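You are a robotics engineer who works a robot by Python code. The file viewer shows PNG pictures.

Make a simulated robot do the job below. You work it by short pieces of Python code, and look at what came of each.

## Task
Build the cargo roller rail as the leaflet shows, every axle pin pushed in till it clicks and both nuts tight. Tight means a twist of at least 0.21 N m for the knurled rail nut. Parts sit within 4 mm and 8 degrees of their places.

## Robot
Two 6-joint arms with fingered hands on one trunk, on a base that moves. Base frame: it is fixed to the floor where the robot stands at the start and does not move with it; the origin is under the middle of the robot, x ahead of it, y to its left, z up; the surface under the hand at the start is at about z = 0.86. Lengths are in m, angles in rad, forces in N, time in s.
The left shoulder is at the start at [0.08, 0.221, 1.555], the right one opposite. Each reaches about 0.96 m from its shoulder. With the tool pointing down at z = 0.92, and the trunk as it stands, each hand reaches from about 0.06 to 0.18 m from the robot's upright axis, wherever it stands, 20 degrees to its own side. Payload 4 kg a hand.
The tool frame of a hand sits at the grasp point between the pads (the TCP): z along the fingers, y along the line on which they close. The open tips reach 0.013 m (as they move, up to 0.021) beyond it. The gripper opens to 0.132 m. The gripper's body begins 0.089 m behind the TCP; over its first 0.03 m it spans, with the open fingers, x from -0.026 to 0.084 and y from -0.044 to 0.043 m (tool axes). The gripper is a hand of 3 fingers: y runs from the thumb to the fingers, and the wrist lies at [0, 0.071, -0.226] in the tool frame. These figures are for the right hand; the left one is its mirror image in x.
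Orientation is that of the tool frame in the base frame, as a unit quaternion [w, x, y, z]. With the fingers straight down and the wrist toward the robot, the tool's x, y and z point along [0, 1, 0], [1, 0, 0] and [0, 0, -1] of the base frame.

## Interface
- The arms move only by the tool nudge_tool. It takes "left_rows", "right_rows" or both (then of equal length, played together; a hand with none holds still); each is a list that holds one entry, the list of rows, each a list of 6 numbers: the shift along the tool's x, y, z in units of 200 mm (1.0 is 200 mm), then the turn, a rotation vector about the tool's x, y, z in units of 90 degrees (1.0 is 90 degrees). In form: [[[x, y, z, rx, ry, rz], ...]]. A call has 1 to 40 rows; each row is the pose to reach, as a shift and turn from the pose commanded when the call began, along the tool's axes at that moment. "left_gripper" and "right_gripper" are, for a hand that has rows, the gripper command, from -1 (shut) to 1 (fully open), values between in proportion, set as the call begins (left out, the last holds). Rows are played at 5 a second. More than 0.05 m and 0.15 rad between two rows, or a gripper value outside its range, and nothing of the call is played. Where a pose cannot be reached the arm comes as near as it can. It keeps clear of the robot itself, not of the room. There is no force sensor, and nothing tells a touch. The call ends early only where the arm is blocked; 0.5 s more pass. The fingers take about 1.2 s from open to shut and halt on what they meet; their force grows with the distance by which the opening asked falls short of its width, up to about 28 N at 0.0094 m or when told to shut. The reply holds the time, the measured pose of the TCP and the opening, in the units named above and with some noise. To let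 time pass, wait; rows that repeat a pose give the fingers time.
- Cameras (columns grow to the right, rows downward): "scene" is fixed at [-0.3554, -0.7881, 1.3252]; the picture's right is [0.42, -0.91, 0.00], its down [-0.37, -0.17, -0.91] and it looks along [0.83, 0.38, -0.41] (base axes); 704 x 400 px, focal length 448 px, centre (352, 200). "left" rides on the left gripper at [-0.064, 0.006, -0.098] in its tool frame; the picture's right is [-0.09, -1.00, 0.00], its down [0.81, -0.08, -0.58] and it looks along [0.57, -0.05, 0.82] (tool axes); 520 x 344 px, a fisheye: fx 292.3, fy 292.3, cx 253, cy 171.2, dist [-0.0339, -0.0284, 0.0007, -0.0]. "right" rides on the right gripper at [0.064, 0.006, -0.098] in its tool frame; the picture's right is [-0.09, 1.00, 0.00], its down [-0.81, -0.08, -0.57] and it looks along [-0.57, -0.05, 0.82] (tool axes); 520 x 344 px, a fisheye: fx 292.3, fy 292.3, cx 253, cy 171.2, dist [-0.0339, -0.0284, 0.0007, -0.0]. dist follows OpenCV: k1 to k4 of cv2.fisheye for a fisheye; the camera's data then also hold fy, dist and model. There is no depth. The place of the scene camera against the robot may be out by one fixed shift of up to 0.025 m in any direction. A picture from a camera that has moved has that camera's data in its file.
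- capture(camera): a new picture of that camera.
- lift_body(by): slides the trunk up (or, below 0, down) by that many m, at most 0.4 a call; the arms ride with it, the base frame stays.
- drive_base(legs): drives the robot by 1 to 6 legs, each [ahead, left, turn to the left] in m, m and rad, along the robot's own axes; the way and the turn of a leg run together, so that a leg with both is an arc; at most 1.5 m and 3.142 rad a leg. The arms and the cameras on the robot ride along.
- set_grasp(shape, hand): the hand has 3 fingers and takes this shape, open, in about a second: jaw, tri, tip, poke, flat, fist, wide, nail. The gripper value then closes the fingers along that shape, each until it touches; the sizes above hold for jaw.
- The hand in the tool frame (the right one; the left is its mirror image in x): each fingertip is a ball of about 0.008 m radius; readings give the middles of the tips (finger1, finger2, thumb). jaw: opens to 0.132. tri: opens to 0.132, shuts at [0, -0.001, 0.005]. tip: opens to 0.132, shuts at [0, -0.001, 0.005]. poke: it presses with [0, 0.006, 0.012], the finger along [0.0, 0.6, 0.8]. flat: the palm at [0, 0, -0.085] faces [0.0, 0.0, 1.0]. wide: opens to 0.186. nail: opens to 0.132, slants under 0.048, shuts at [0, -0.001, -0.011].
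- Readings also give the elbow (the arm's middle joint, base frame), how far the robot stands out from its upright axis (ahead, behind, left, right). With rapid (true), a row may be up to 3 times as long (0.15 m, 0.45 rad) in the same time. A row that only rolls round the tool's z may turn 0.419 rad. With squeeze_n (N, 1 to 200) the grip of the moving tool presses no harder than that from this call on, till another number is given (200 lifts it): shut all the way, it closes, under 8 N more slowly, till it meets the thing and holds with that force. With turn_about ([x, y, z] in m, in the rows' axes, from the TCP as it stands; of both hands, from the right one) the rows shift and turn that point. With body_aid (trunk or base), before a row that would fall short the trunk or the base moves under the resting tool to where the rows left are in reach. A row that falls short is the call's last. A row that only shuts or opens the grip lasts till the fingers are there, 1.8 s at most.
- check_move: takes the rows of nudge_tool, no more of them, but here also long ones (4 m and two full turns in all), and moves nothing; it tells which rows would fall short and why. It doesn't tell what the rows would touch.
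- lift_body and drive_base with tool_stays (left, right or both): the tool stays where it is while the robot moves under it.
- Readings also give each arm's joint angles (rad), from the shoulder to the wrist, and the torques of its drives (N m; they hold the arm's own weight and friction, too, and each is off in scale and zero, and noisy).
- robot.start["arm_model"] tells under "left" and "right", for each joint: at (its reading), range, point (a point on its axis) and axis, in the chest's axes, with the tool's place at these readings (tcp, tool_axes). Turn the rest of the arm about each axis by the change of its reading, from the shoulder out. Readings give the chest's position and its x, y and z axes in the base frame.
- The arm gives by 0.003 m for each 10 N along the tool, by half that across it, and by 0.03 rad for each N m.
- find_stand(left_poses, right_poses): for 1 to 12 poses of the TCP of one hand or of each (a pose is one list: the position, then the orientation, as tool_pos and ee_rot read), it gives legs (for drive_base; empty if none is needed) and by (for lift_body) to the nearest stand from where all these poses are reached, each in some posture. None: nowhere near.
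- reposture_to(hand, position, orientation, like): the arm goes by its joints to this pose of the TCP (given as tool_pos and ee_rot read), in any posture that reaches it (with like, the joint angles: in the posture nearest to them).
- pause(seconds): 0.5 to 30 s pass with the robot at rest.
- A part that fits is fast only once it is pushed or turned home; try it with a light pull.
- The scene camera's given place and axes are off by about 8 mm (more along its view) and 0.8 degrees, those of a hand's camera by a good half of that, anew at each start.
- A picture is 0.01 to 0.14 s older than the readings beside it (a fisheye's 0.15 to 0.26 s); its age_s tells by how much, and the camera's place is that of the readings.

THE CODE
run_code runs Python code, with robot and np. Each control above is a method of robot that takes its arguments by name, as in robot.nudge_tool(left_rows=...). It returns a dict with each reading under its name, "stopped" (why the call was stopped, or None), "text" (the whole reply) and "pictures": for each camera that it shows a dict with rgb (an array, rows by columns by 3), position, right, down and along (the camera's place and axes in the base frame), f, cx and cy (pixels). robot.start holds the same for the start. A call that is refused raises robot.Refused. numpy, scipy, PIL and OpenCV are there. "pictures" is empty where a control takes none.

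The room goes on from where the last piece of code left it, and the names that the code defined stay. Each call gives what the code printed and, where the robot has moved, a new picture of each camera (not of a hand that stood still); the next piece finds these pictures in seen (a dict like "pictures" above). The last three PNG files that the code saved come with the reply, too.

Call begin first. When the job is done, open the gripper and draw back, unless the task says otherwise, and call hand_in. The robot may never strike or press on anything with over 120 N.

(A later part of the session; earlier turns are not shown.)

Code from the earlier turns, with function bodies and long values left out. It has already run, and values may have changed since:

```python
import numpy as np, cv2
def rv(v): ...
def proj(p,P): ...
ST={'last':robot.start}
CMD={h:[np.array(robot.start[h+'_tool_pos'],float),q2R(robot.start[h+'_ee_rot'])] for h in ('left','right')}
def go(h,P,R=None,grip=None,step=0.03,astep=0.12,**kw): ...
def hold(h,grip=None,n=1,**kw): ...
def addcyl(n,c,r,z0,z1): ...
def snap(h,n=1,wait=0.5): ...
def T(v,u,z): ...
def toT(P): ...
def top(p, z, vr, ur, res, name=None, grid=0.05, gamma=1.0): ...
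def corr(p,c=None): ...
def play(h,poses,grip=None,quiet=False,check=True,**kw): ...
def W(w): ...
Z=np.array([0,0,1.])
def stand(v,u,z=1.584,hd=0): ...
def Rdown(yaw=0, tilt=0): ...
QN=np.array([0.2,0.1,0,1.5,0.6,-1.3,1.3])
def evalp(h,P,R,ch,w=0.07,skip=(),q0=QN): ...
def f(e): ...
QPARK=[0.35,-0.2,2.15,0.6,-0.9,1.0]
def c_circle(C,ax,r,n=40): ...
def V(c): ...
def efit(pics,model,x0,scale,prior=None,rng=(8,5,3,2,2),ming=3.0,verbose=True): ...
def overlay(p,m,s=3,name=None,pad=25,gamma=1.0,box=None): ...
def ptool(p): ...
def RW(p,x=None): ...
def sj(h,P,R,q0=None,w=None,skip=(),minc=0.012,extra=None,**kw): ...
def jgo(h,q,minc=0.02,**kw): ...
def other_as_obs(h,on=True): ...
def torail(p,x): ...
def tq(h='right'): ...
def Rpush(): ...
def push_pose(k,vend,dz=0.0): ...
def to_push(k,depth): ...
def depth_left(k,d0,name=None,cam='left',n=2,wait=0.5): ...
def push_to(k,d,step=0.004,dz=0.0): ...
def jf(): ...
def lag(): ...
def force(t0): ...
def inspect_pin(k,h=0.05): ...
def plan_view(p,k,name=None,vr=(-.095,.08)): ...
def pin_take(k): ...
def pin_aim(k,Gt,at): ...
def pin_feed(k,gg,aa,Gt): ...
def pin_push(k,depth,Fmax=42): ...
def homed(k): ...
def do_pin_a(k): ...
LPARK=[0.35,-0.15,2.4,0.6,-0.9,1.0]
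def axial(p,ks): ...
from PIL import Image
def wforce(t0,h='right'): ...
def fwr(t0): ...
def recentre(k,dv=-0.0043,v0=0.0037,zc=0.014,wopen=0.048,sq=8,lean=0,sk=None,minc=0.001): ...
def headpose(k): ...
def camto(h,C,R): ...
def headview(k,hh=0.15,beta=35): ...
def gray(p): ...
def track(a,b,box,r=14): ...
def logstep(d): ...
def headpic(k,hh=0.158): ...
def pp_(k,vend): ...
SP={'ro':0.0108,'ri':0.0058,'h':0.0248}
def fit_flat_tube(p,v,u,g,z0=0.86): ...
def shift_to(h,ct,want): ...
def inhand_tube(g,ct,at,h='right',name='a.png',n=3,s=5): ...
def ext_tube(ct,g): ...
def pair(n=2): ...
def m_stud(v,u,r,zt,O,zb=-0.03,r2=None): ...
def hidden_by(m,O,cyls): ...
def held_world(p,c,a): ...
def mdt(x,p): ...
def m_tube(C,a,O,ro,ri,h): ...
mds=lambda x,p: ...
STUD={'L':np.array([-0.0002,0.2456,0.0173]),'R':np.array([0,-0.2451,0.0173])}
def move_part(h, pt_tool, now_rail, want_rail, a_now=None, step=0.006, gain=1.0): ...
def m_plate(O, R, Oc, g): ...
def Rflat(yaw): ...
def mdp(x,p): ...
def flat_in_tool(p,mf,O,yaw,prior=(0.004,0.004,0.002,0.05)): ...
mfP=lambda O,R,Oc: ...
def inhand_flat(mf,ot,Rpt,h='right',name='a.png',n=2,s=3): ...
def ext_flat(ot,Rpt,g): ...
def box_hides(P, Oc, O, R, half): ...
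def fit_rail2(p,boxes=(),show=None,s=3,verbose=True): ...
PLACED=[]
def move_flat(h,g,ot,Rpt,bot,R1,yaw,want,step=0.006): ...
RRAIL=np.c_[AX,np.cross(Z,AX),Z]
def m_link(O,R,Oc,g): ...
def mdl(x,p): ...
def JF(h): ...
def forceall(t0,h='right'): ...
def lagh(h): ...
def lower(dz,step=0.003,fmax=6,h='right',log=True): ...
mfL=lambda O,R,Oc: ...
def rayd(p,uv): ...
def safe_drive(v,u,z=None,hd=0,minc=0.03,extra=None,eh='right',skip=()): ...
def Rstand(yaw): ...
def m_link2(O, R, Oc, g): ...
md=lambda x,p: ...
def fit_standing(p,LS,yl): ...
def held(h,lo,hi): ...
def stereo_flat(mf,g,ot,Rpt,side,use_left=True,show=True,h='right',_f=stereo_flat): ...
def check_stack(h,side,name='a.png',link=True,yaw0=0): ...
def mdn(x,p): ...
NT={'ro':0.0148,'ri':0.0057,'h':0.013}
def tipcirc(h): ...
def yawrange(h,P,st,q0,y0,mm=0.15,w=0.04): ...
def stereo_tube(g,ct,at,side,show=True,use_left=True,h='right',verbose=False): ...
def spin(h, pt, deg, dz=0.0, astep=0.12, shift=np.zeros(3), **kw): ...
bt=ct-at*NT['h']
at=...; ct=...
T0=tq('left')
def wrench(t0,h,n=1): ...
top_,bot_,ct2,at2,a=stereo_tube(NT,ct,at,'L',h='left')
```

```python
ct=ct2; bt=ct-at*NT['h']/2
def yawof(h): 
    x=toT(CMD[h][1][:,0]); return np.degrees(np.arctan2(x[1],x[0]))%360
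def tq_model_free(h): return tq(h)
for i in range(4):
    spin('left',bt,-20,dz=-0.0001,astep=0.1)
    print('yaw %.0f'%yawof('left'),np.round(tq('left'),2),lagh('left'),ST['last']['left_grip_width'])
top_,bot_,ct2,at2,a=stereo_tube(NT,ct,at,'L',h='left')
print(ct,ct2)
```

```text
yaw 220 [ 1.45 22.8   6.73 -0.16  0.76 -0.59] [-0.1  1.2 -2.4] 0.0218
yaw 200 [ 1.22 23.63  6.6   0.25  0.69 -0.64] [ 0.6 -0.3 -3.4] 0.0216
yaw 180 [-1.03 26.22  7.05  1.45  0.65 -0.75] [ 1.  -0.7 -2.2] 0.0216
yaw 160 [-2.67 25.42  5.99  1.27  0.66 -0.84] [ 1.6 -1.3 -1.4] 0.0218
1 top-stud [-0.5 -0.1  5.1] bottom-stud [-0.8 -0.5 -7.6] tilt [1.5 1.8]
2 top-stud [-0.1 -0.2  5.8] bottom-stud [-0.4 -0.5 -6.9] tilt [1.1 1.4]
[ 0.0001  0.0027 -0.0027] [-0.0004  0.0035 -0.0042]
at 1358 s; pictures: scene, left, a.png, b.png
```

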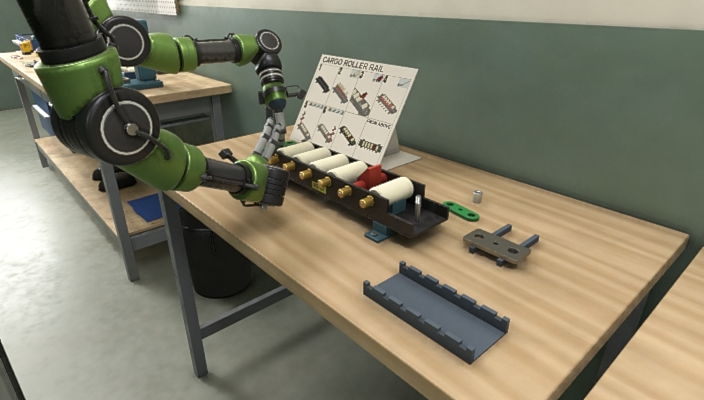

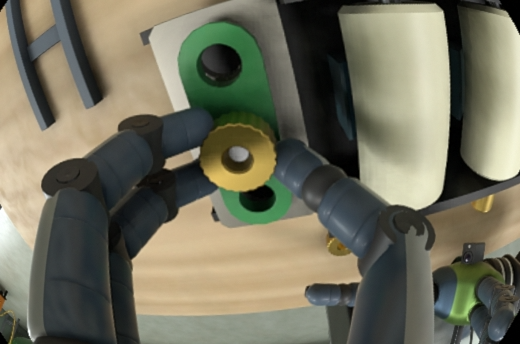

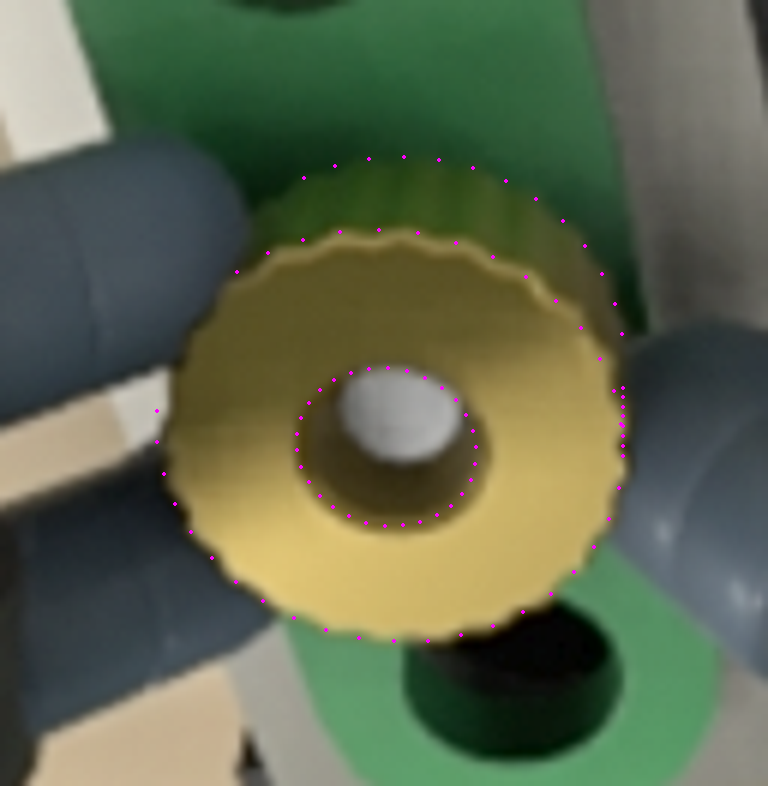

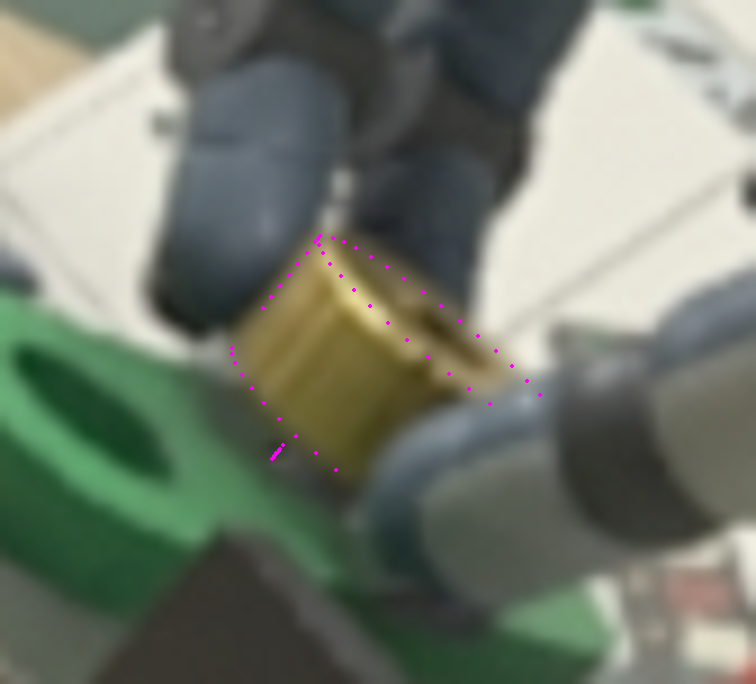

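```python
hold('left',W(0.042),4,quiet=True)
go('left',CMD['left'][0]+Z*0.005,quiet=True)
def true_tool(h,n=2,p=None):
    p=corr(snap(h,n)) if p is None else p
    pp=torail(p,fit_rail2(p,PLACED,verbose=False)); Pt,Rt_=ptool(p)
    return Pt+pp['position']-p['position'],Rt_,pp
def nut_on_stud(pps,side,z0,name=None):
    s=STUD[side]
    def md(x,p):
        m=m_tube(RW([s[0]+x[0],s[1]+x[1],x[2]]),Z,p['position'],NT['ro'],NT['ri'],NT['h'])
        return m
    x=efit(pps,md,[0,0,z0],[0.001]*3,prior=[0.0004,0.0004,0.003],rng=(4,3,2,1.5),verbose=False)
    if name: overlay(pps[0],md(x,pps[0])+[V(c_circle(RW(s),Z,0.004,16))],6,name,pad=25)
    return x
NAX=np.array([0,0.0015,0.0])   # where the stud's axis should lie in the tool frame
def screw_pose(side,yaw,z,E=None):
    R=Rdown(yaw); s=STUD[side]; P=RW([s[0],s[1],z])-R@NAX
    if E is not None: P=P-T(*[np.interp(yaw,E[:,0],E[:,i]) for i in (1,2,3)])
    return P,R
def arc(h,side,y0,y1,z0,z1,E=None,astep=7.5,**kw):
    n=max(1,int(np.ceil(abs(y1-y0)/astep-1e-6)))
    return play(h,[screw_pose(side,y0+(y1-y0)*i/n,z0+(z1-z0)*i/n,E) for i in range(1,n+1)],quiet=True,**kw)
y=yawof('left')
go('left',*screw_pose('L',y,0.026),quiet=True)
arc('left','L',y,240,0.026,0.026)
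EL=[];TF=[]
prev=240
for y in (240,225,210,195,180,165,150):
    if y!=prev: arc('left','L',prev,y,0.026,0.026)
    prev=y
    Pt,Rt_,pp=true_tool('left')
    e=toT(Pt-CMD['left'][0]); EL.append(np.r_[y,e]); TF.append(np.r_[y,tq('left')])
    print(y,np.round(e*1000,1),np.round(tq('left'),2),'nut',np.round(nut_on_stud([pp],'L',0.023,'a.png' if y==180 else None)*1000,1))
EL=np.array(EL)[::-1]; TF=np.array(TF)[::-1]
```

```text
240 [2.1 1.4 0.4] [ 0.33 21.21  7.42  0.33  0.3  -0.15] nut [-0.1 -0.8 23.3]
225 [2.  1.2 0.2] [ 0.5  22.07  7.73  0.46  0.33 -0.03] nut [-0.1 -0.5 23.9]
210 [3.5 0.7 0.5] [ 0.23 22.92  7.68  0.62  0.2  -0.02] nut [ 0.3 -0.6 24. ]
195 [3.3 0.6 0.3] [ 0.11 23.9   7.84  0.63  0.1  -0.05] nut [-0.3  0.2 22.9]
180 [ 3.7 -0.3 -0.3] [-0.21 25.17  7.26  0.73  0.02 -0.07] nut [ 1.3 -0.2 24.3]
165 [ 3.6 -0.8 -0.1] [ 0.43 26.1   7.46  0.69 -0.07 -0.02] nut [ 0.6  0.2 23.2]
150 [ 3.5 -1.9 -1.1] [ 0.37 26.54  7.09  0.72 -0.18 -0.03] nut [-0.8 -0.  20.7]
at 1373 s; pictures: scene, left, a.png
```

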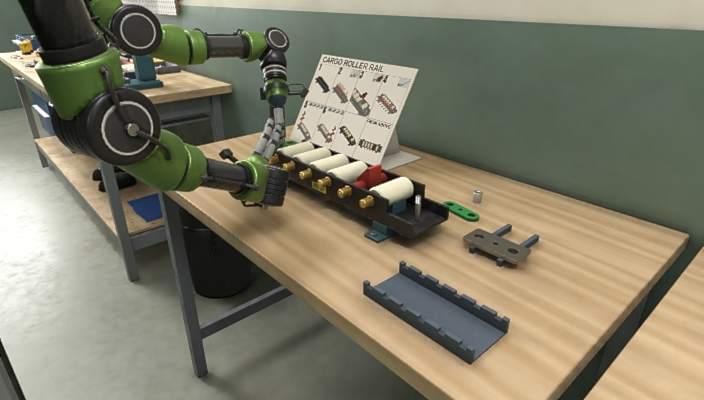

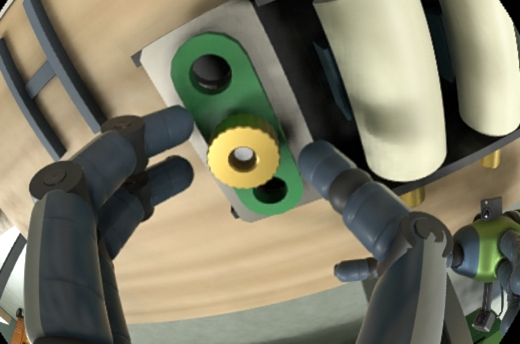

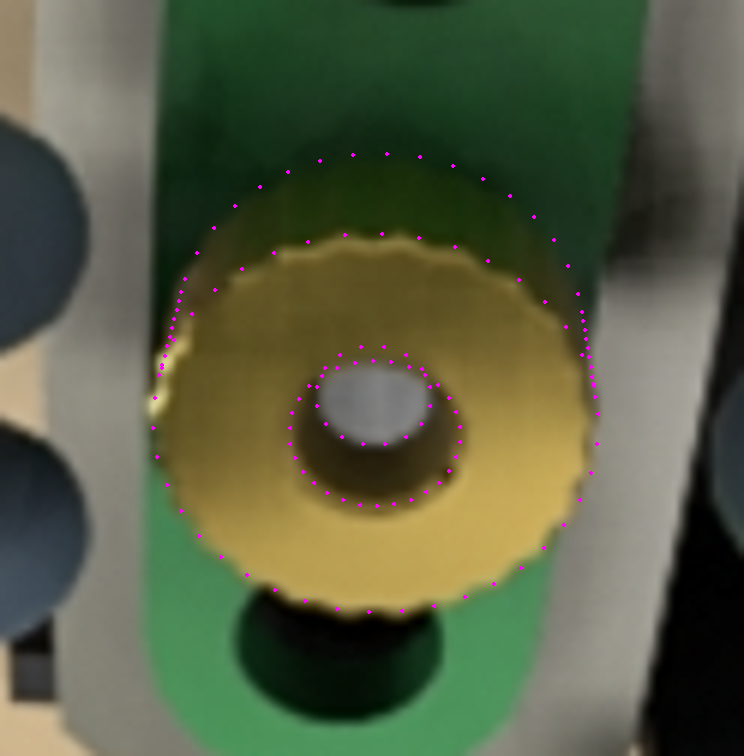

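```python
def smoothE(E):
    E2=E.copy()
    for i in (1,2,3): E2[:,i]=np.polyval(np.polyfit(E[:,0],E[:,i],2),E[:,0])
    return E2
ELs=smoothE(EL); print(np.round(ELs*[1,1000,1000,1000],1))
def tfree(y,TF): return np.array([np.polyval(np.polyfit(TF[:,0],TF[:,i],2),y) for i in range(1,7)])
def stroke(h,side,z,E,TF,y0=240,y1=150,sq=12,feed=0.0007,parts=2,wo=0.042,press=0.0005,log=True,stop=None):
    y=yawof(h); y=y-360 if y>max(y0,y1)+60 else y
    arc(h,side,y,y0,z+0.001,z+0.001,E)
    go(h,*screw_pose(side,y0,z,E),quiet=True)
    hold(h,-1,3,squeeze_n=sq,quiet=True)
    ys=np.linspace(y0,y1,parts+1); res=[]
    for i in range(parts):
        arc(h,side,ys[i],ys[i+1],z-press-feed*i/parts,z-press-feed*(i+1)/parts,E)
        F,M=wrench(tfree(ys[i+1],TF),h); res.append(M[2])
        if log: print(' yaw %.0f'%ys[i+1],'d',np.round(tq(h)-tfree(ys[i+1],TF),2),F,M,'w',ST['last'][h+'_grip_width'])
        if stop is not None and M[2]<-stop: break
    p=snap(h,1)
    hold(h,W(wo),3,quiet=True)
    return p,res
def side_pic(h,side,y0,z,E):
    arc(h,side,yawof(h) if y0>100 else (yawof(h)+180)%360-180,y0,z,z,E)
    o='right' if h=='left' else 'left'
    return corr(snap(o,3))
s0=side_pic('left','L',240,0.030,ELs)
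for i in range(2):
    p,res=stroke('left','L',0.0238-0.0007*i,ELs,TF)
s1=side_pic('left','L',240,0.030,ELs)
c=proj(s0,RW(STUD['L']))[0]; x,y=int(c[0]),int(c[1])
M=Image.new('RGB',(1440,720))
for i,s in enumerate((s0,s1)): M.paste(Image.fromarray(s['rgb'][y-40:y+40,x-40:x+40]).resize((720,720),Image.BICUBIC),(720*i,0))
M.save('a.png')
for s in (s0,s1): print(np.round(nut_on_stud([torail(s,fit_rail2(s,PLACED,verbose=False))],'L',0.0225)*1000,1))
```

```text
[[150.    3.5  -1.8  -0.9]
 [165.    3.6  -0.9  -0.4]
 [180.    3.6  -0.2  -0. ]
 [195.    3.4   0.4   0.2]
 [210.    3.1   0.9   0.4]
 [225.    2.6   1.2   0.4]
 [240.    1.9   1.4   0.3]]
 yaw 195 d [-0.86 -1.88 -1.32  0.69 -0.54  0.17] [-1.9 -2.  -1.7] [-0.31  0.02 -0.14] w 0.0223
 yaw 150 d [ 0.42 -1.88 -1.15 -0.37 -0.71  0.34] [-3.1  1.4 -0.4] [0.05 0.03 0.  ] w 0.0225
 yaw 195 d [-0.98 -1.12 -1.11  0.55 -0.52  0.14] [-1.6 -1.8 -0.9] [-0.17  0.07 -0.15] w 0.0246
 yaw 150 d [-0.4  -0.83 -0.97 -0.28 -0.72  0.3 ] [-2.7  0.4  0.5] [ 0.22  0.09 -0.07] w 0.0246
[ 0.  -0.4 23.4]
[ 0.  -0.2 22.7]
at 1400 s; pictures: scene, left, a.png
```

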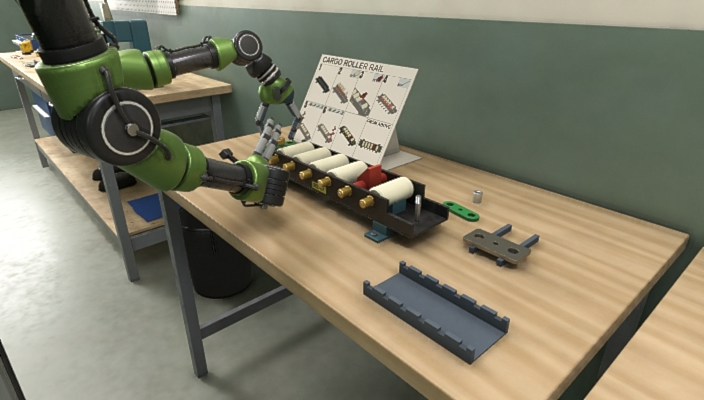

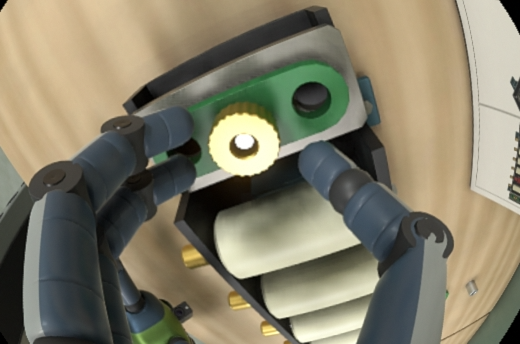

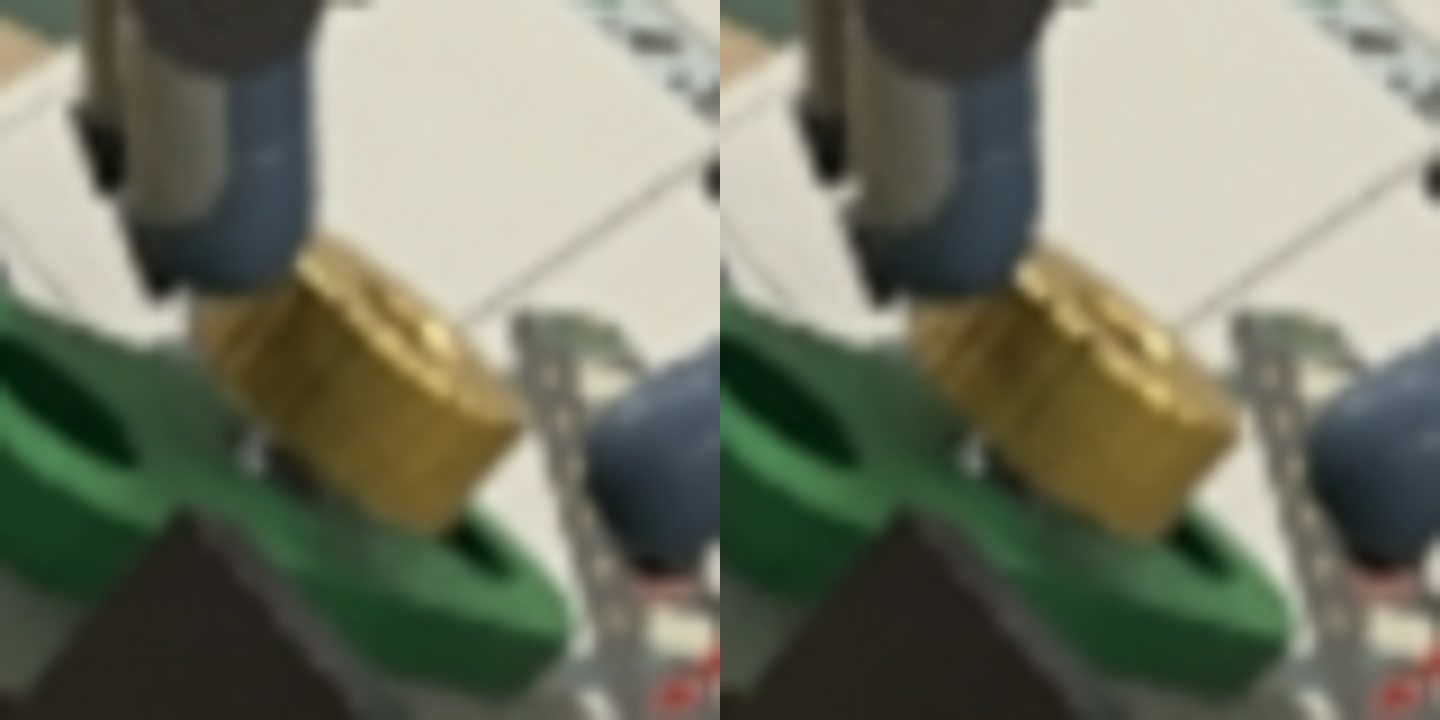

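```python
ztop=0.0227
def nut_height(h,side,z0,y0,E):
    s=side_pic(h,side,y0,0.030,E)
    x=nut_on_stud([torail(s,fit_rail2(s,PLACED,verbose=False))],side,z0); print('nut top',np.round(x*1000,1))
    return x[2],s
for i in range(10):
    p,res=stroke('left','L',max(ztop+0.001,0.0203),ELs,TF,feed=0.0004,parts=1,press=0.0002)
    ztop-=0.000375
ztop,s2=nut_height('left','L',ztop,240,ELs)
M=Image.new('RGB',(1440,720))
for i,s in enumerate((s1,s2)): M.paste(Image.fromarray(s['rgb'][y-40:y+40,x-40:x+40]).resize((720,720),Image.BICUBIC),(720*i,0))
M.save('a.png')
```

```text
yaw 150 d [-0.16  0.27 -0.47 -0.08 -0.63  0.19] [-2.1  0.5  1.8] [ 0.1   0.09 -0.09] w 0.0234
 yaw 150 d [-0.09  2.82  1.51  0.52 -0.22 -0.01] [-0.4 -0.4  5.4] [-0.08  0.01  0.01] w 0.0208
 yaw 150 d [-0.5  -0.92 -1.09 -0.18 -0.69  0.29] [-2.7  0.1  0.2] [ 0.19  0.09 -0.05] w 0.0196
 yaw 150 d [-0.13 -0.3  -1.   -0.38 -0.6   0.28] [-2.   0.8  0.4] [ 0.23  0.12 -0.07] w 0.0222
 yaw 150 d [-0.88 -0.33 -0.75 -0.07 -0.36  0.04] [-1.  -0.6 -0.3] [ 0.19  0.08 -0.16] w 0.0217
 yaw 150 d [-1.66  2.42 -0.06  0.61 -0.1  -0.25] [ 0.8 -2.5  1.9] [ 0.07  0.16 -0.24] w 0.022
 yaw 150 d [-1.32  2.18  0.16  0.53 -0.2  -0.11] [ 0.1 -2.   2.6] [ 0.08  0.12 -0.14] w 0.0204
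 yaw 150 d [-1.61  1.93  0.13  0.68 -0.19 -0.16] [ 0.  -2.5  2.3] [ 0.04  0.11 -0.15] w 0.0215
 yaw 150 d [-2.08  1.37 -0.07  0.64 -0.18 -0.14] [-0.1 -3.1  1.5] [ 0.15  0.1  -0.15] w 0.0213
 yaw 150 d [-2.24  1.06 -0.28  0.63 -0.21 -0.19] [-0.2 -3.2  0.9] [ 0.16  0.11 -0.21] w 0.0208
nut top [ 0.  -0.  18.8]
at 1507 s; pictures: scene, a.png
```

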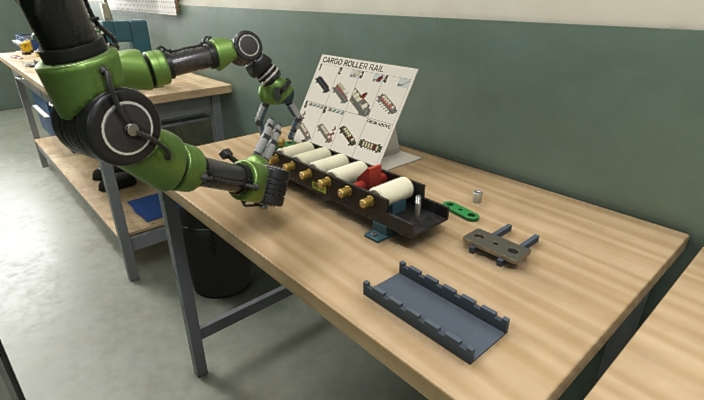

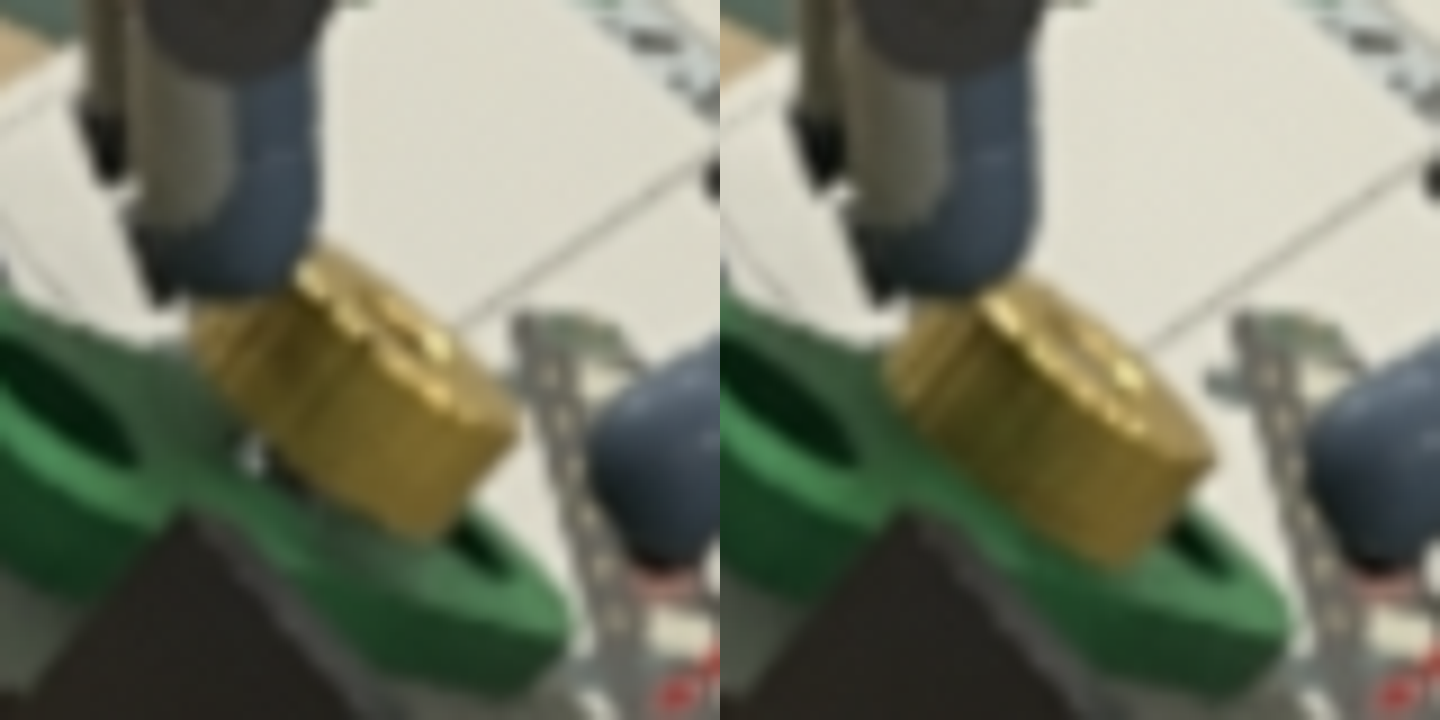

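```python
from scipy.ndimage import map_coordinates
def polar(pp,side,zt,rs,th):
    s=STUD[side]; C=RW([s[0],s[1],zt])
    P=C+rs[:,None,None]*(np.cos(th)[None,:,None]*RRAIL[:,0]+np.sin(th)[None,:,None]*RRAIL[:,1])
    uv=proj(pp,P.reshape(-1,3)); im=pp['rgb'].astype(np.float32)
    out=np.stack([map_coordinates(im[...,c],[uv[:,1],uv[:,0]],order=3,mode='nearest') for c in range(3)],-1)
    return out.reshape(len(rs),len(th),3),P
def nut_local(p,side,zt):
    # shift the camera so that the nut's own outline fits
    pp=torail(p,fit_rail2(p,PLACED,verbose=False)); s=STUD[side]
    md=lambda x,p: m_tube(RW([s[0]+x[0],s[1]+x[1],zt+x[2]]),Z,p['position'],NT['ro'],NT['ri'],NT['h'])
    x=efit([pp],md,[0,0,0],[0.001]*3,prior=[0.002,0.002,0.001],rng=(4,3,2,1.5),verbose=False)
    q=dict(pp); q['position']=pp['position']-(RW(x)-RW([0,0,0])); return q,x
def knurl(p,side,zt,N=None,name=None):
    q,x=nut_local(p,side,zt)
    th=np.radians(np.arange(0,360,1.0)); rs=np.linspace(0.012,0.0172,27)
    I,P=polar(q,side,zt,rs,th)
    if name: Image.fromarray(I.clip(0,255).astype(np.uint8)[::-1]).resize((1440,162),Image.BICUBIC).save(name)
    band=I[9:18].mean(0)
    from scipy.ndimage import gaussian_filter1d as gf
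    hp=band-gf(band,6,axis=0,mode='wrap')
    con=gf(I[3:7].mean(0)-I[20:24].mean(0),5,axis=0,mode='wrap')
    sig=(hp*con).sum(1)/(np.linalg.norm(con,axis=1)**2+30**2)
    sig=np.clip(sig,-0.2,0.2)
    if N is None: return np.abs(np.fft.rfft(sig))[10:45]
    c=(sig*np.exp(1j*N*th)).sum(); return np.degrees(np.angle(c))/N,abs(c)
p=corr(snap('left',3))
sp=knurl(p,'L',ztop,name='a.png'); print(np.argmax(sp)+10,np.round(sp,1))
NK=int(np.argmax(sp)+10); print(knurl(p,'L',ztop,NK))
for yy in (220,195,170,150):
    arc('left','L',yawof('left'),yy,0.030,0.030,ELs); p=corr(snap('left',2)); print(yy,knurl(p,'L',ztop,NK))
```

```text
24 [ 0.7  1.1  1.4  1.2  2.2  0.8  1.   2.4  2.3  5.   0.7  1.5  3.1  6.7 17.8  5.3  3.5  3.6  2.7  1.6  1.6  3.3  2.1  1.5  2.   1.6  0.6  0.8  1.8  1.3  1.6
  2.   1.6  2.   2.4]
(np.float64(3.091353569303011), np.float64(17.822360023361576))
220 (np.float64(3.208829042097848), np.float64(17.936720119224425))
195 (np.float64(3.052436063424937), np.float64(16.9362589896131))
170 (np.float64(3.240072319019362), np.float64(13.805058893675962))
150 (np.float64(3.4096429948943325), np.float64(16.402989563174852))
at 1514 s; pictures: scene, left, a.png
```

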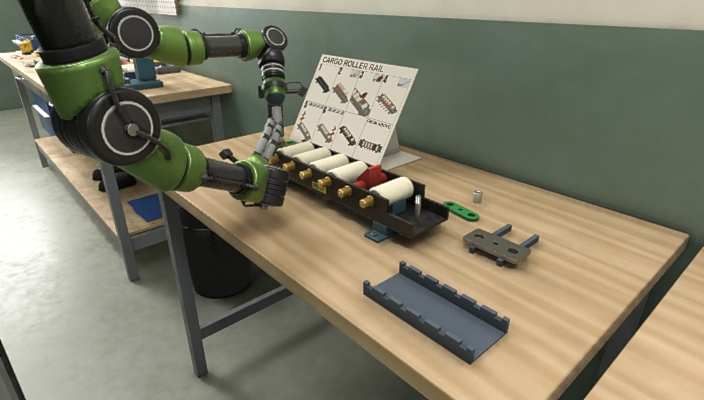

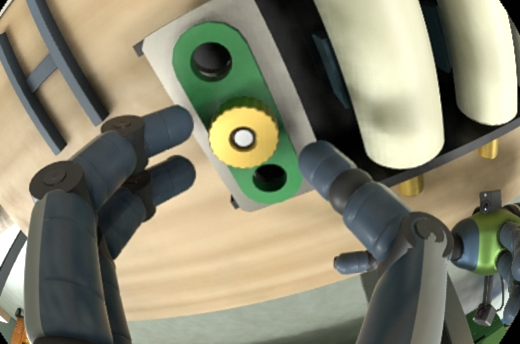

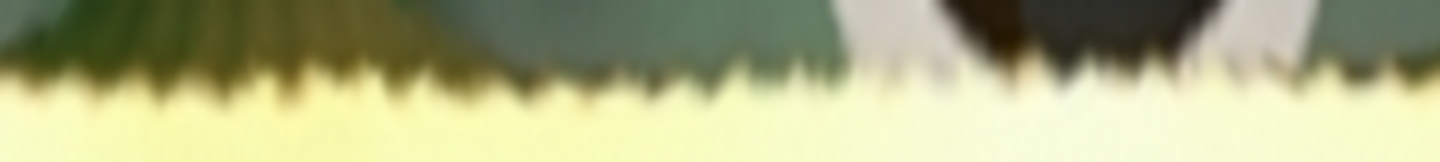

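```python
def link_yaw(p,side,y0=0.0):
    pp=torail(p,fit_rail2(p,PLACED,verbose=False)); s=STUD[side]
    cy=[(RW([s[0],s[1],0.004]),RW([s[0],s[1],0.020]),0.016)]
    md=lambda x,p: hidden_by(mfL(RW([s[0]+x[1],s[1]+x[2],0.0046]),rv(Z*x[0])@RRAIL,p['position']),p['position'],cy)
    x=efit([pp],md,[np.radians(y0),0,0],[0.01,0.001,0.001],prior=[0.1,0.001,0.001],rng=(6,4,2,1.5),verbose=False)
    return np.degrees(x[0])
LY={'L':-1.0,'R':0.0}
def fine_stroke(h,side,z,E,TF,zt,y0=240,y1=150,sq=14,st=7.5,wo=0.042,maxlag=12,lymax=4.0,release=True,tmax=0.75):
    y=yawof(h); y=y-360 if y>max(y0,y1)+60 else y
    arc(h,side,y,y0,z+0.001,z+0.001,E)
    go(h,*screw_pose(side,y0,z,E),quiet=True)
    ph=knurl(corr(snap(h,2)),side,zt,24)[0]; tot=0; y=y0
    hold(h,-1,3,squeeze_n=sq,quiet=True)
    out=[]
    while True:
        p=corr(snap(h,1)); ph2,amp=knurl(p,side,zt,24)
        d=(ph2-ph+11.25)%15-11.25 if y!=y0 else (ph2-ph+7.5)%15-7.5
        tot+=d; ph=ph2
        F,M=wrench(tfree(y,TF),h); LY[side]=link_yaw(p,side,LY[side])
        lagd=(y0-y)+tot
        print('yaw %.1f nut %.1f (d %.1f amp %.0f) slip %.1f Mz %.2f F'%(y,tot,d,amp,lagd,M[2]),F,'link %.1f'%LY[side],'w',ST['last'][h+'_grip_width'])
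        out.append((y,tot,M[2],LY[side]))
        if y<=y1+1e-6 or lagd>maxlag or abs(LY[side])>lymax or M[2]<-tmax: break
        yn=max(y1,y-st); arc(h,side,y,yn,z,z,E); y=yn
    if release:
        hold(h,W(wo),3,quiet=True)
        p=corr(snap(h,2)); ph2,amp=knurl(p,side,zt,24); tot+=(ph2-ph+7.5)%15-7.5
        LY[side]=link_yaw(p,side,LY[side]); print('released: nut %.1f link %.1f'%(tot,LY[side]))
    return out
for i in range(2):
    p,res=stroke('left','L',0.0203,ELs,TF,feed=0.0002,parts=1,press=0.0)
    ztop-=0.000375
o=fine_stroke('left','L',0.0203,ELs,TF,ztop)
```

```text
yaw 150 d [-1.41  2.29  0.31  0.66 -0.14 -0.19] [ 0.3 -2.3  2.6] [ 0.02  0.11 -0.16] w 0.022
 yaw 150 d [-1.77  1.88  0.05  0.62 -0.19 -0.15] [ 0.  -2.6  2.1] [ 0.11  0.12 -0.16] w 0.0226
yaw 240.0 nut -0.2 (d -0.2 amp 13) slip -0.2 Mz 0.16 F [-0.4  0.5  1.9] link -1.2 w 0.0211
yaw 232.5 nut -6.1 (d -5.9 amp 11) slip 1.4 Mz 0.01 F [-0.7 -0.3  0.2] link -1.5 w 0.0203
yaw 225.0 nut -12.7 (d -6.6 amp 11) slip 2.3 Mz -0.04 F [-0.6 -0.9 -0.2] link -1.4 w 0.0203
yaw 217.5 nut -20.9 (d -8.2 amp 11) slip 1.6 Mz -0.07 F [ 0.8 -1.4  0.2] link -1.4 w 0.02
yaw 210.0 nut -28.2 (d -7.3 amp 12) slip 1.8 Mz -0.06 F [-0.6 -0.4 -0.4] link -1.6 w 0.02
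yaw 202.5 nut -35.4 (d -7.2 amp 12) slip 2.1 Mz -0.07 F [-0.3 -0.9  2.3] link -1.5 w 0.02
yaw 195.0 nut -43.3 (d -7.9 amp 12) slip 1.7 Mz -0.14 F [ 0.4 -1.1  2.2] link -1.5 w 0.02
yaw 187.5 nut -50.4 (d -7.1 amp 12) slip 2.1 Mz -0.09 F [ 0.  -1.1  2.6] link -1.4 w 0.02
yaw 180.0 nut -57.2 (d -6.8 amp 13) slip 2.8 Mz -0.11 F [-0.5 -4.3  4. ] link -1.3 w 0.0198
yaw 172.5 nut -64.8 (d -7.5 amp 10) slip 2.7 Mz -0.04 F [-0.4 -1.   6. ] link -1.2 w 0.0197
yaw 165.0 nut -72.6 (d -7.9 amp 10) slip 2.4 Mz -0.07 F [-1.  -3.5  5.8] link -1.1 w 0.0194
yaw 157.5 nut -80.4 (d -7.8 amp 10) slip 2.1 Mz 0.02 F [-0.2 -2.2  6.3] link -1.0 w 0.0196
yaw 150.0 nut -86.9 (d -6.5 amp 12) slip 3.1 Mz -0.01 F [-1.6 -4.3  5.6] link -0.9 w 0.0196
released: nut -87.0 link -1.7
at 1560 s; pictures: scene, left
```

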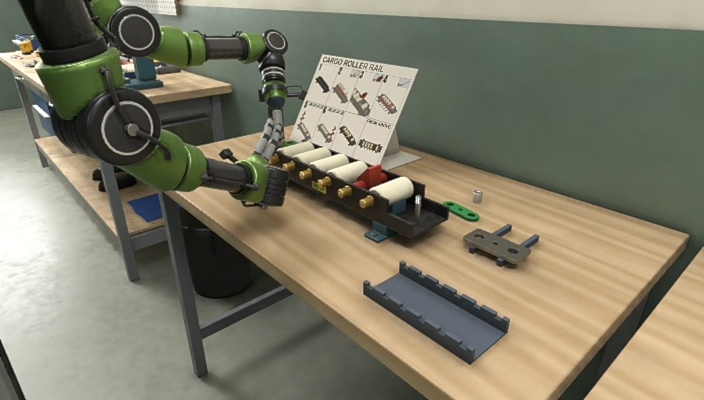

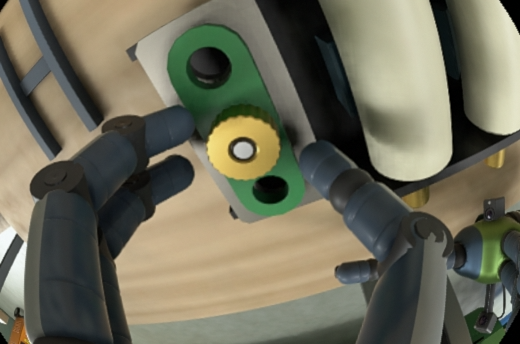

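```python
ELs[:,3]*=0.5
for i in range(2):
    ztop-=0.00036
    o=fine_stroke('left','L',0.0203,ELs,TF,ztop,maxlag=10)
    if o[-1][0]>151 or (240-o[-1][0])+o[-1][1]>6: break
```

```text
yaw 240.0 nut 0.5 (d 0.5 amp 11) slip 0.5 Mz 0.01 F [ 0.2 -0.1  1.5] link -1.1 w 0.021
yaw 232.5 nut -5.7 (d -6.3 amp 12) slip 1.8 Mz -0.01 F [ 0.1 -0.1  0.8] link -1.6 w 0.0214
yaw 225.0 nut -13.2 (d -7.4 amp 11) slip 1.8 Mz -0.08 F [-0.1 -0.2  1.4] link -1.4 w 0.0215
yaw 217.5 nut -20.8 (d -7.6 amp 12) slip 1.7 Mz -0.10 F [ 0.2 -0.2 -0.2] link -1.5 w 0.0215
yaw 210.0 nut -28.2 (d -7.4 amp 12) slip 1.8 Mz -0.05 F [-0.9  0.3  1.7] link -1.5 w 0.0215
yaw 202.5 nut -35.5 (d -7.3 amp 13) slip 2.0 Mz -0.08 F [-0.4 -0.8  0.9] link -1.7 w 0.0215
yaw 195.0 nut -43.1 (d -7.6 amp 13) slip 1.9 Mz -0.10 F [-0.2 -1.  -0.1] link -1.7 w 0.0214
yaw 187.5 nut -50.8 (d -7.6 amp 14) slip 1.7 Mz -0.20 F [ 1.5 -2.1  0.2] link -1.6 w 0.0214
yaw 180.0 nut -57.5 (d -6.8 amp 11) slip 2.5 Mz -0.28 F [ 1.9 -1.8  3.7] link -1.7 w 0.0214
yaw 172.5 nut -64.6 (d -7.1 amp 9) slip 2.9 Mz -0.29 F [ 2.9 -2.4  3.8] link -1.6 w 0.0215
yaw 165.0 nut -71.6 (d -7.0 amp 12) slip 3.4 Mz -0.31 F [ 2.7 -3.   4.1] link -1.7 w 0.0215
yaw 157.5 nut -78.8 (d -7.2 amp 14) slip 3.7 Mz -0.14 F [ 1.2 -1.7  6.1] link -1.4 w 0.0215
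yaw 150.0 nut -85.0 (d -6.2 amp 15) slip 5.0 Mz -0.16 F [ 0.8 -1.4  3.7] link -1.4 w 0.0215
released: nut -84.5 link -1.6
yaw 240.0 nut 0.2 (d 0.2 amp 14) slip 0.2 Mz 0.07 F [-0.1  0.1  1.7] link -1.4 w 0.0232
yaw 232.5 nut -1.8 (d -2.0 amp 12) slip 5.7 Mz -0.14 F [-0.1  1.1  0.1] link -2.3 w 0.0231
yaw 225.0 nut -2.0 (d -0.1 amp 14) slip 13.0 Mz -0.25 F [2.  4.  1.5] link -1.9 w 0.023
released: nut -1.3 link -1.8
at 1596 s; pictures: scene, left
```

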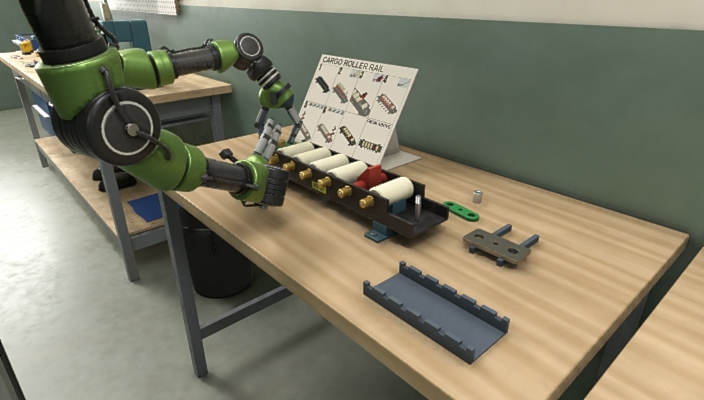

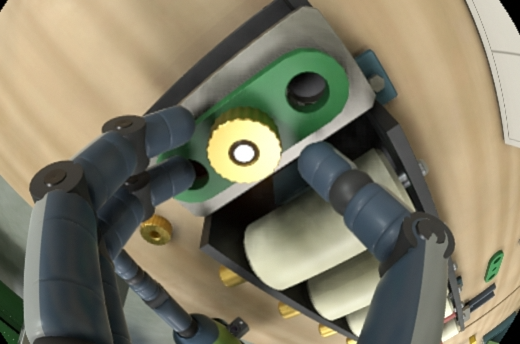

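```python
ztop=0.0173
o=fine_stroke('left','L',0.0194,ELs,TF,ztop,y0=205,y1=150,sq=28,st=5,maxlag=16)
```

```text
yaw 205.0 nut -0.2 (d -0.2 amp 10) slip -0.2 Mz -0.16 F [0.9 3.8 3.4] link -2.1 w 0.023
yaw 200.0 nut -0.2 (d -0.0 amp 14) slip 4.8 Mz -0.32 F [2.2 3.7 3.8] link -2.1 w 0.0231
yaw 195.0 nut -0.5 (d -0.3 amp 12) slip 9.5 Mz -0.50 F [5.2 4.1 5.6] link -2.1 w 0.0231
yaw 190.0 nut -1.4 (d -0.9 amp 16) slip 13.6 Mz -0.60 F [6.1 2.8 4.7] link -2.1 w 0.0225
yaw 185.0 nut -4.8 (d -3.4 amp 16) slip 15.2 Mz -0.61 F [6.5 3.4 2.7] link -2.0 w 0.0226
yaw 180.0 nut -8.4 (d -3.5 amp 12) slip 16.6 Mz -0.66 F [6.4 2.3 4.6] link -2.0 w 0.0225
released: nut -8.2 link -1.7
at 1611 s; pictures: scene, left
```

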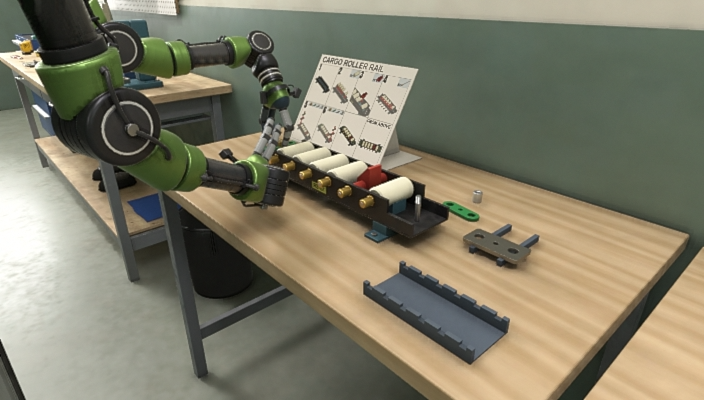

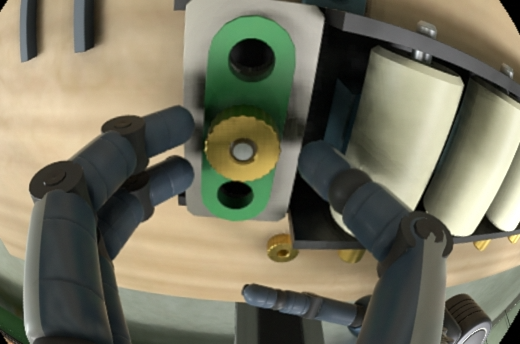

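```python
def mz_wrist(t0,h):
    q=np.array(ST['last'][h+'_joint angles'],float); J=JF(h)[3:]; d=(tq(h)-t0)[3:]
    Mw=np.linalg.solve(J[:,3:],d)           # moment about the wrist centre
    R=CMD[h][1]; m=R.T@Mw
    return -(m[2]-0.314*m[1]), m[1]/0.226   # twist about the upward axis, side force along tool x
def twist_test(h,side,z,E,TF,zt,y0=205,sq=28,st=2.5,lim=0.42,nmax=9):
    y=yawof(h); y=y-360 if y>y0+120 else y
    arc(h,side,y,y0+12,z+0.001,z+0.001,E); arc(h,side,y0+12,y0,z+0.001,z,E)
    t0=tq(h); b=t0-tfree(y0,TF); print('free bias',np.round(b,2))
    ph=knurl(corr(snap(h,2)),side,zt,24)[0]; tot=0; y=y0
    hold(h,-1,3,squeeze_n=sq,quiet=True)
    for i in range(nmax):
        p=corr(snap(h,1)); ph2,amp=knurl(p,side,zt,24); tot+=(ph2-ph+7.5)%15-7.5; ph=ph2
        mz,fx=mz_wrist(tfree(y,TF),h); F,M=wrench(tfree(y,TF),h)
        print('yaw %.1f nut %.1f Mz wrist %.2f fx %.1f | full'%(y,tot,mz,fx),F,M,np.round(tq(h)-tfree(y,TF),2))
        if mz<-lim or abs(tot)>4: break
        arc(h,side,y,y-st,z,z,E); y-=st
    hold(h,W(0.042),3,quiet=True)
    p=corr(snap(h,2)); ph2,amp=knurl(p,side,zt,24); tot+=(ph2-ph+7.5)%15-7.5
    print('released nut %.1f link %.1f'%(tot,link_yaw(p,side,LY[side])),'Mz %.2f fx %.1f'%mz_wrist(tfree(y,TF),h))
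twist_test('left','L',0.0194,ELs,TF,ztop)
```

```text
free bias [ 0.71  0.03 -0.73  0.18 -0.11 -0.12]
yaw 205.0 nut 0.2 Mz wrist -0.04 fx -1.7 | full [1.2 3.2 2.7] [-0.13  0.11 -0.09] [ 2.    2.55  0.79 -0.43  0.21 -0.19]
yaw 202.5 nut 0.6 Mz wrist -0.22 fx -2.4 | full [1.9 3.  0.8] [-0.14  0.05 -0.24] [ 1.82  1.63  0.46 -0.5   0.26 -0.39]
yaw 200.0 nut 0.1 Mz wrist -0.44 fx -2.9 | full [ 2.4  3.  -0.7] [-0.17  0.02 -0.46] [ 1.66  1.1   0.13 -0.54  0.23 -0.6 ]
released nut -0.4 link -2.1 Mz -0.12 fx -0.1
at 1620 s; pictures: scene, left
```

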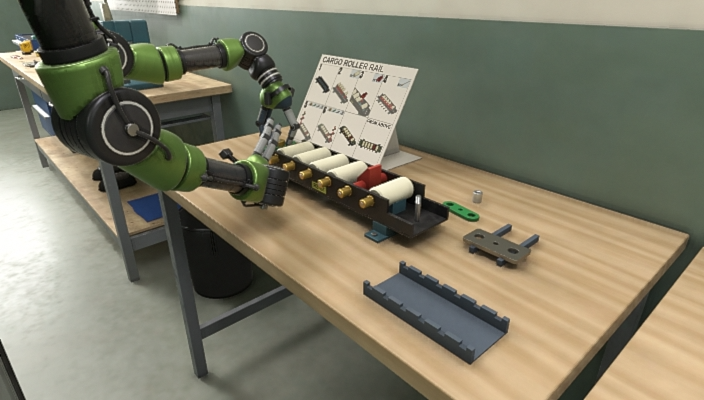

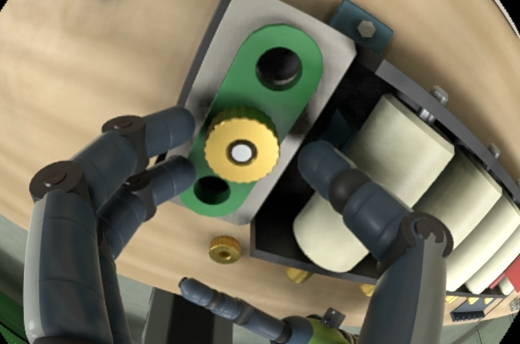

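```python
go('left',CMD['left'][0]+Z*0.06,step=0.012,quiet=True)
hold('left',1,2,squeeze_n=15,quiet=True)
addcyl('nutL',RW([0,0.2453,0])[:2],0.015,0.935,0.951)
other_as_obs('left',True); jgo('right',QPARK); other_as_obs('left',False)
go('left',CMD['left'][0]+Z*0.03,quiet=True)
jgo('left',LPARK)
SB=T(0.8622,-0.3402,0.885)
for st in [(0.19,-0.15,1.44),(0.19,-0.12,1.42),(0.2,-0.18,1.46)]:
    print(st,[evalp('right',SB+Z*dz,Rdown(0),stand(*st),w=0.04,q0=QN,skip=('spB',)) for dz in (0.06,-0.004)])
STR=RW([0,-0.2451,0])
for st in [(0.0,-0.19,1.5),(0.0,-0.15,1.5)]:
    print(st,[evalp('right',STR+Z*dz,Rdown(0),stand(*st),w=0.025,q0=QN,skip=('studR',)) for dz in (0.06,-0.016)])
for st in [(0.0,0.1,1.5),(0.05,0.13,1.5),(0.08,0.16,1.5)]:
    print(st,[evalp('right',STR+Z*dz,Rdown(-90),stand(*st),w=0.116,q0=QN,skip=('studR',)) for dz in (0.05,-0.005)])
```

```text
clear right [('H0', (0.037, 1, 18)), ('fw', (0.047, 1, 18)), ('R0', (0.05, 2, 18)), ('H2', (0.055, 0, 34))] n 17 ikerr 0.0000 margin 0.42 q [ 0.35 -0.2   2.15  0.6  -0.9   1.  ]
right t1628 P [ 0.3686 -0.5766  1.1628] err mm [ 2. -0. -1.] deg [-0.1 -0.1 -0. ] w 0.1311 q [ 0.34 -0.21  2.16  0.6  -0.89  1.  ]
clear left [('R0', (0.081, 0, 18)), ('bw', (0.089, 0, 18)), ('nutL', (0.096, 0, 18)), ('studL', (0.1, 0, 18))] n 14 ikerr 0.0000 margin 0.17 q [ 0.35 -0.15  2.4   0.6  -0.9   1.  ]
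left t1633 P [0.6657 0.1245 1.3239] err mm [0.8 0.6 0.1] deg [-0.2  0.3 -0.3] w 0.1308 q [ 0.37 -0.15  2.41  0.62 -0.92  0.99]
(0.19, -0.15, 1.44) [(array([ 0.07,  0.64,  1.06,  0.71, -1.72,  1.6 ]), np.float64(0.29), 0.072), (array([ 0.07,  0.66,  0.84,  0.7 , -1.56,  1.47]), np.float64(0.45), 0.008)]
(0.19, -0.12, 1.42) [(array([ 0.12,  0.65,  1.1 ,  0.71, -1.79,  1.6 ]), np.float64(0.22), 0.072), (array([ 0.12,  0.66,  0.9 ,  0.69, -1.64,  1.47]), np.float64(0.37), 0.008)]
(0.2, -0.18, 1.46) [(array([ 0.02,  0.6 ,  1.07,  0.7 , -1.66,  1.62]), np.float64(0.34), 0.072), (array([ 0.02,  0.63,  0.84,  0.7 , -1.5 ,  1.49]), np.float64(0.5), 0.008)]
(0.0, -0.19, 1.5) [(array([ 0.02,  0.49,  1.27,  0.71, -1.73,  1.68]), np.float64(0.27), 0.045), (array([ 0.02,  0.5 ,  1.04,  0.7 , -1.56,  1.54]), np.float64(0.45), 0.002)]
(0.0, -0.15, 1.5) [(array([ 0.09,  0.5 ,  1.26,  0.71, -1.78,  1.63]), np.float64(0.23), 0.045), (array([ 0.09,  0.5 ,  1.03,  0.7 , -1.6 ,  1.48]), np.float64(0.4), 0.002)]
(0.0, 0.1, 1.5) [(array([ 0.44,  0.43,  1.34,  0.31, -1.14,  2.66]), np.float64(0.34), 0.028), (array([ 0.44,  0.43,  1.18,  0.33, -0.99,  2.6 ]), np.float64(0.4), 0.0)]
(0.05, 0.13, 1.5) [(array([ 0.54,  0.35,  1.47,  0.36, -1.22,  2.58]), np.float64(0.42), 0.028), (array([ 0.54,  0.34,  1.32,  0.39, -1.07,  2.52]), np.float64(0.48), 0.0)]
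(0.08, 0.16, 1.5) [(array([ 0.62,  0.32,  1.5 ,  0.4 , -1.26,  2.51]), np.float64(0.5), 0.028), (array([ 0.62,  0.31,  1.36,  0.43, -1.11,  2.44]), np.float64(0.56), 0.0)]
at 1633 s; pictures: scene, right, left
```

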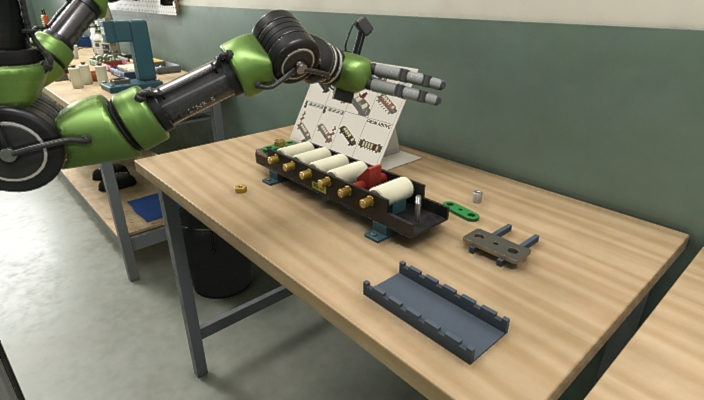

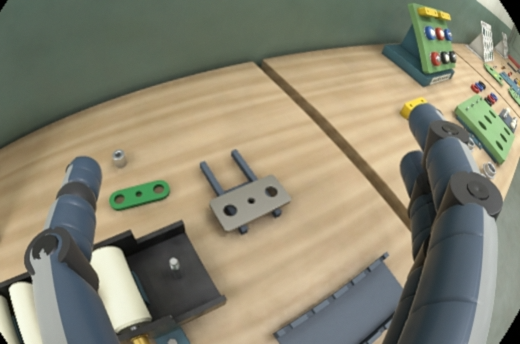

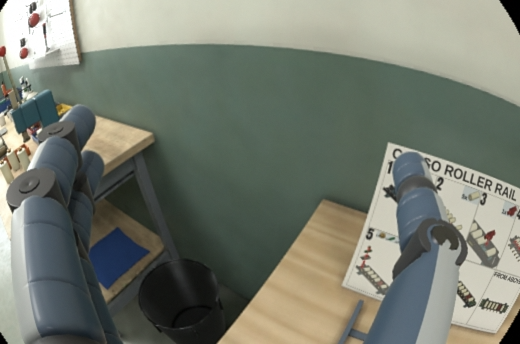

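```python
safe_drive(0.0,-0.15,1.5)
safe_drive(0.19,-0.15,1.45)
R=Rdown(0)
sj('right',SB+Z*0.05,R,q0=QN,w=0.132,grip=1)
p1=corr(snap('right',3))
top(p1,0.869,(0.72,0.90),(-0.44,-0.24),0.0002,'b.png',grid=0.01)
C,m=fit_flat_tube(p1,0.8622,-0.3402,SP); print(toT(C))
overlay(p1,m,6,'a.png',pad=20)
```

```text
drive clearance 0.157
base [-0.004 -0.148  0.137  1.501] R [ 0.5681 -0.5272  1.1348] L [0.5574 0.2332 1.2956]
drive clearance 0.144
base [ 0.188 -0.148  0.194  1.45 ] R [ 0.7613 -0.5306  1.0843] L [0.7498 0.2301 1.2446]
clear right [('spB', (0.045, 9, 18)), ('plateR', (0.053, 12, 9)), ('table', (0.061, 11, 18)), ('studR', (0.119, 9, 40))] n 13 ikerr 0.0000 margin 0.33 q [ 0.07  0.62  1.03  0.7  -1.68  1.58]
right t1644 P [ 0.6523 -0.6581  0.9348] err mm [ 0.7  1.1 -0.2] deg [ 0.1 -0.1  0. ] w 0.1311 q [ 0.07  0.61  1.07  0.7  -1.69  1.58]
efit n 102 inl 0.84 mad 0.37
[ 0.8614 -0.3387  0.8834]
at 1644 s; pictures: scene, right, left, b.png, a.png
```

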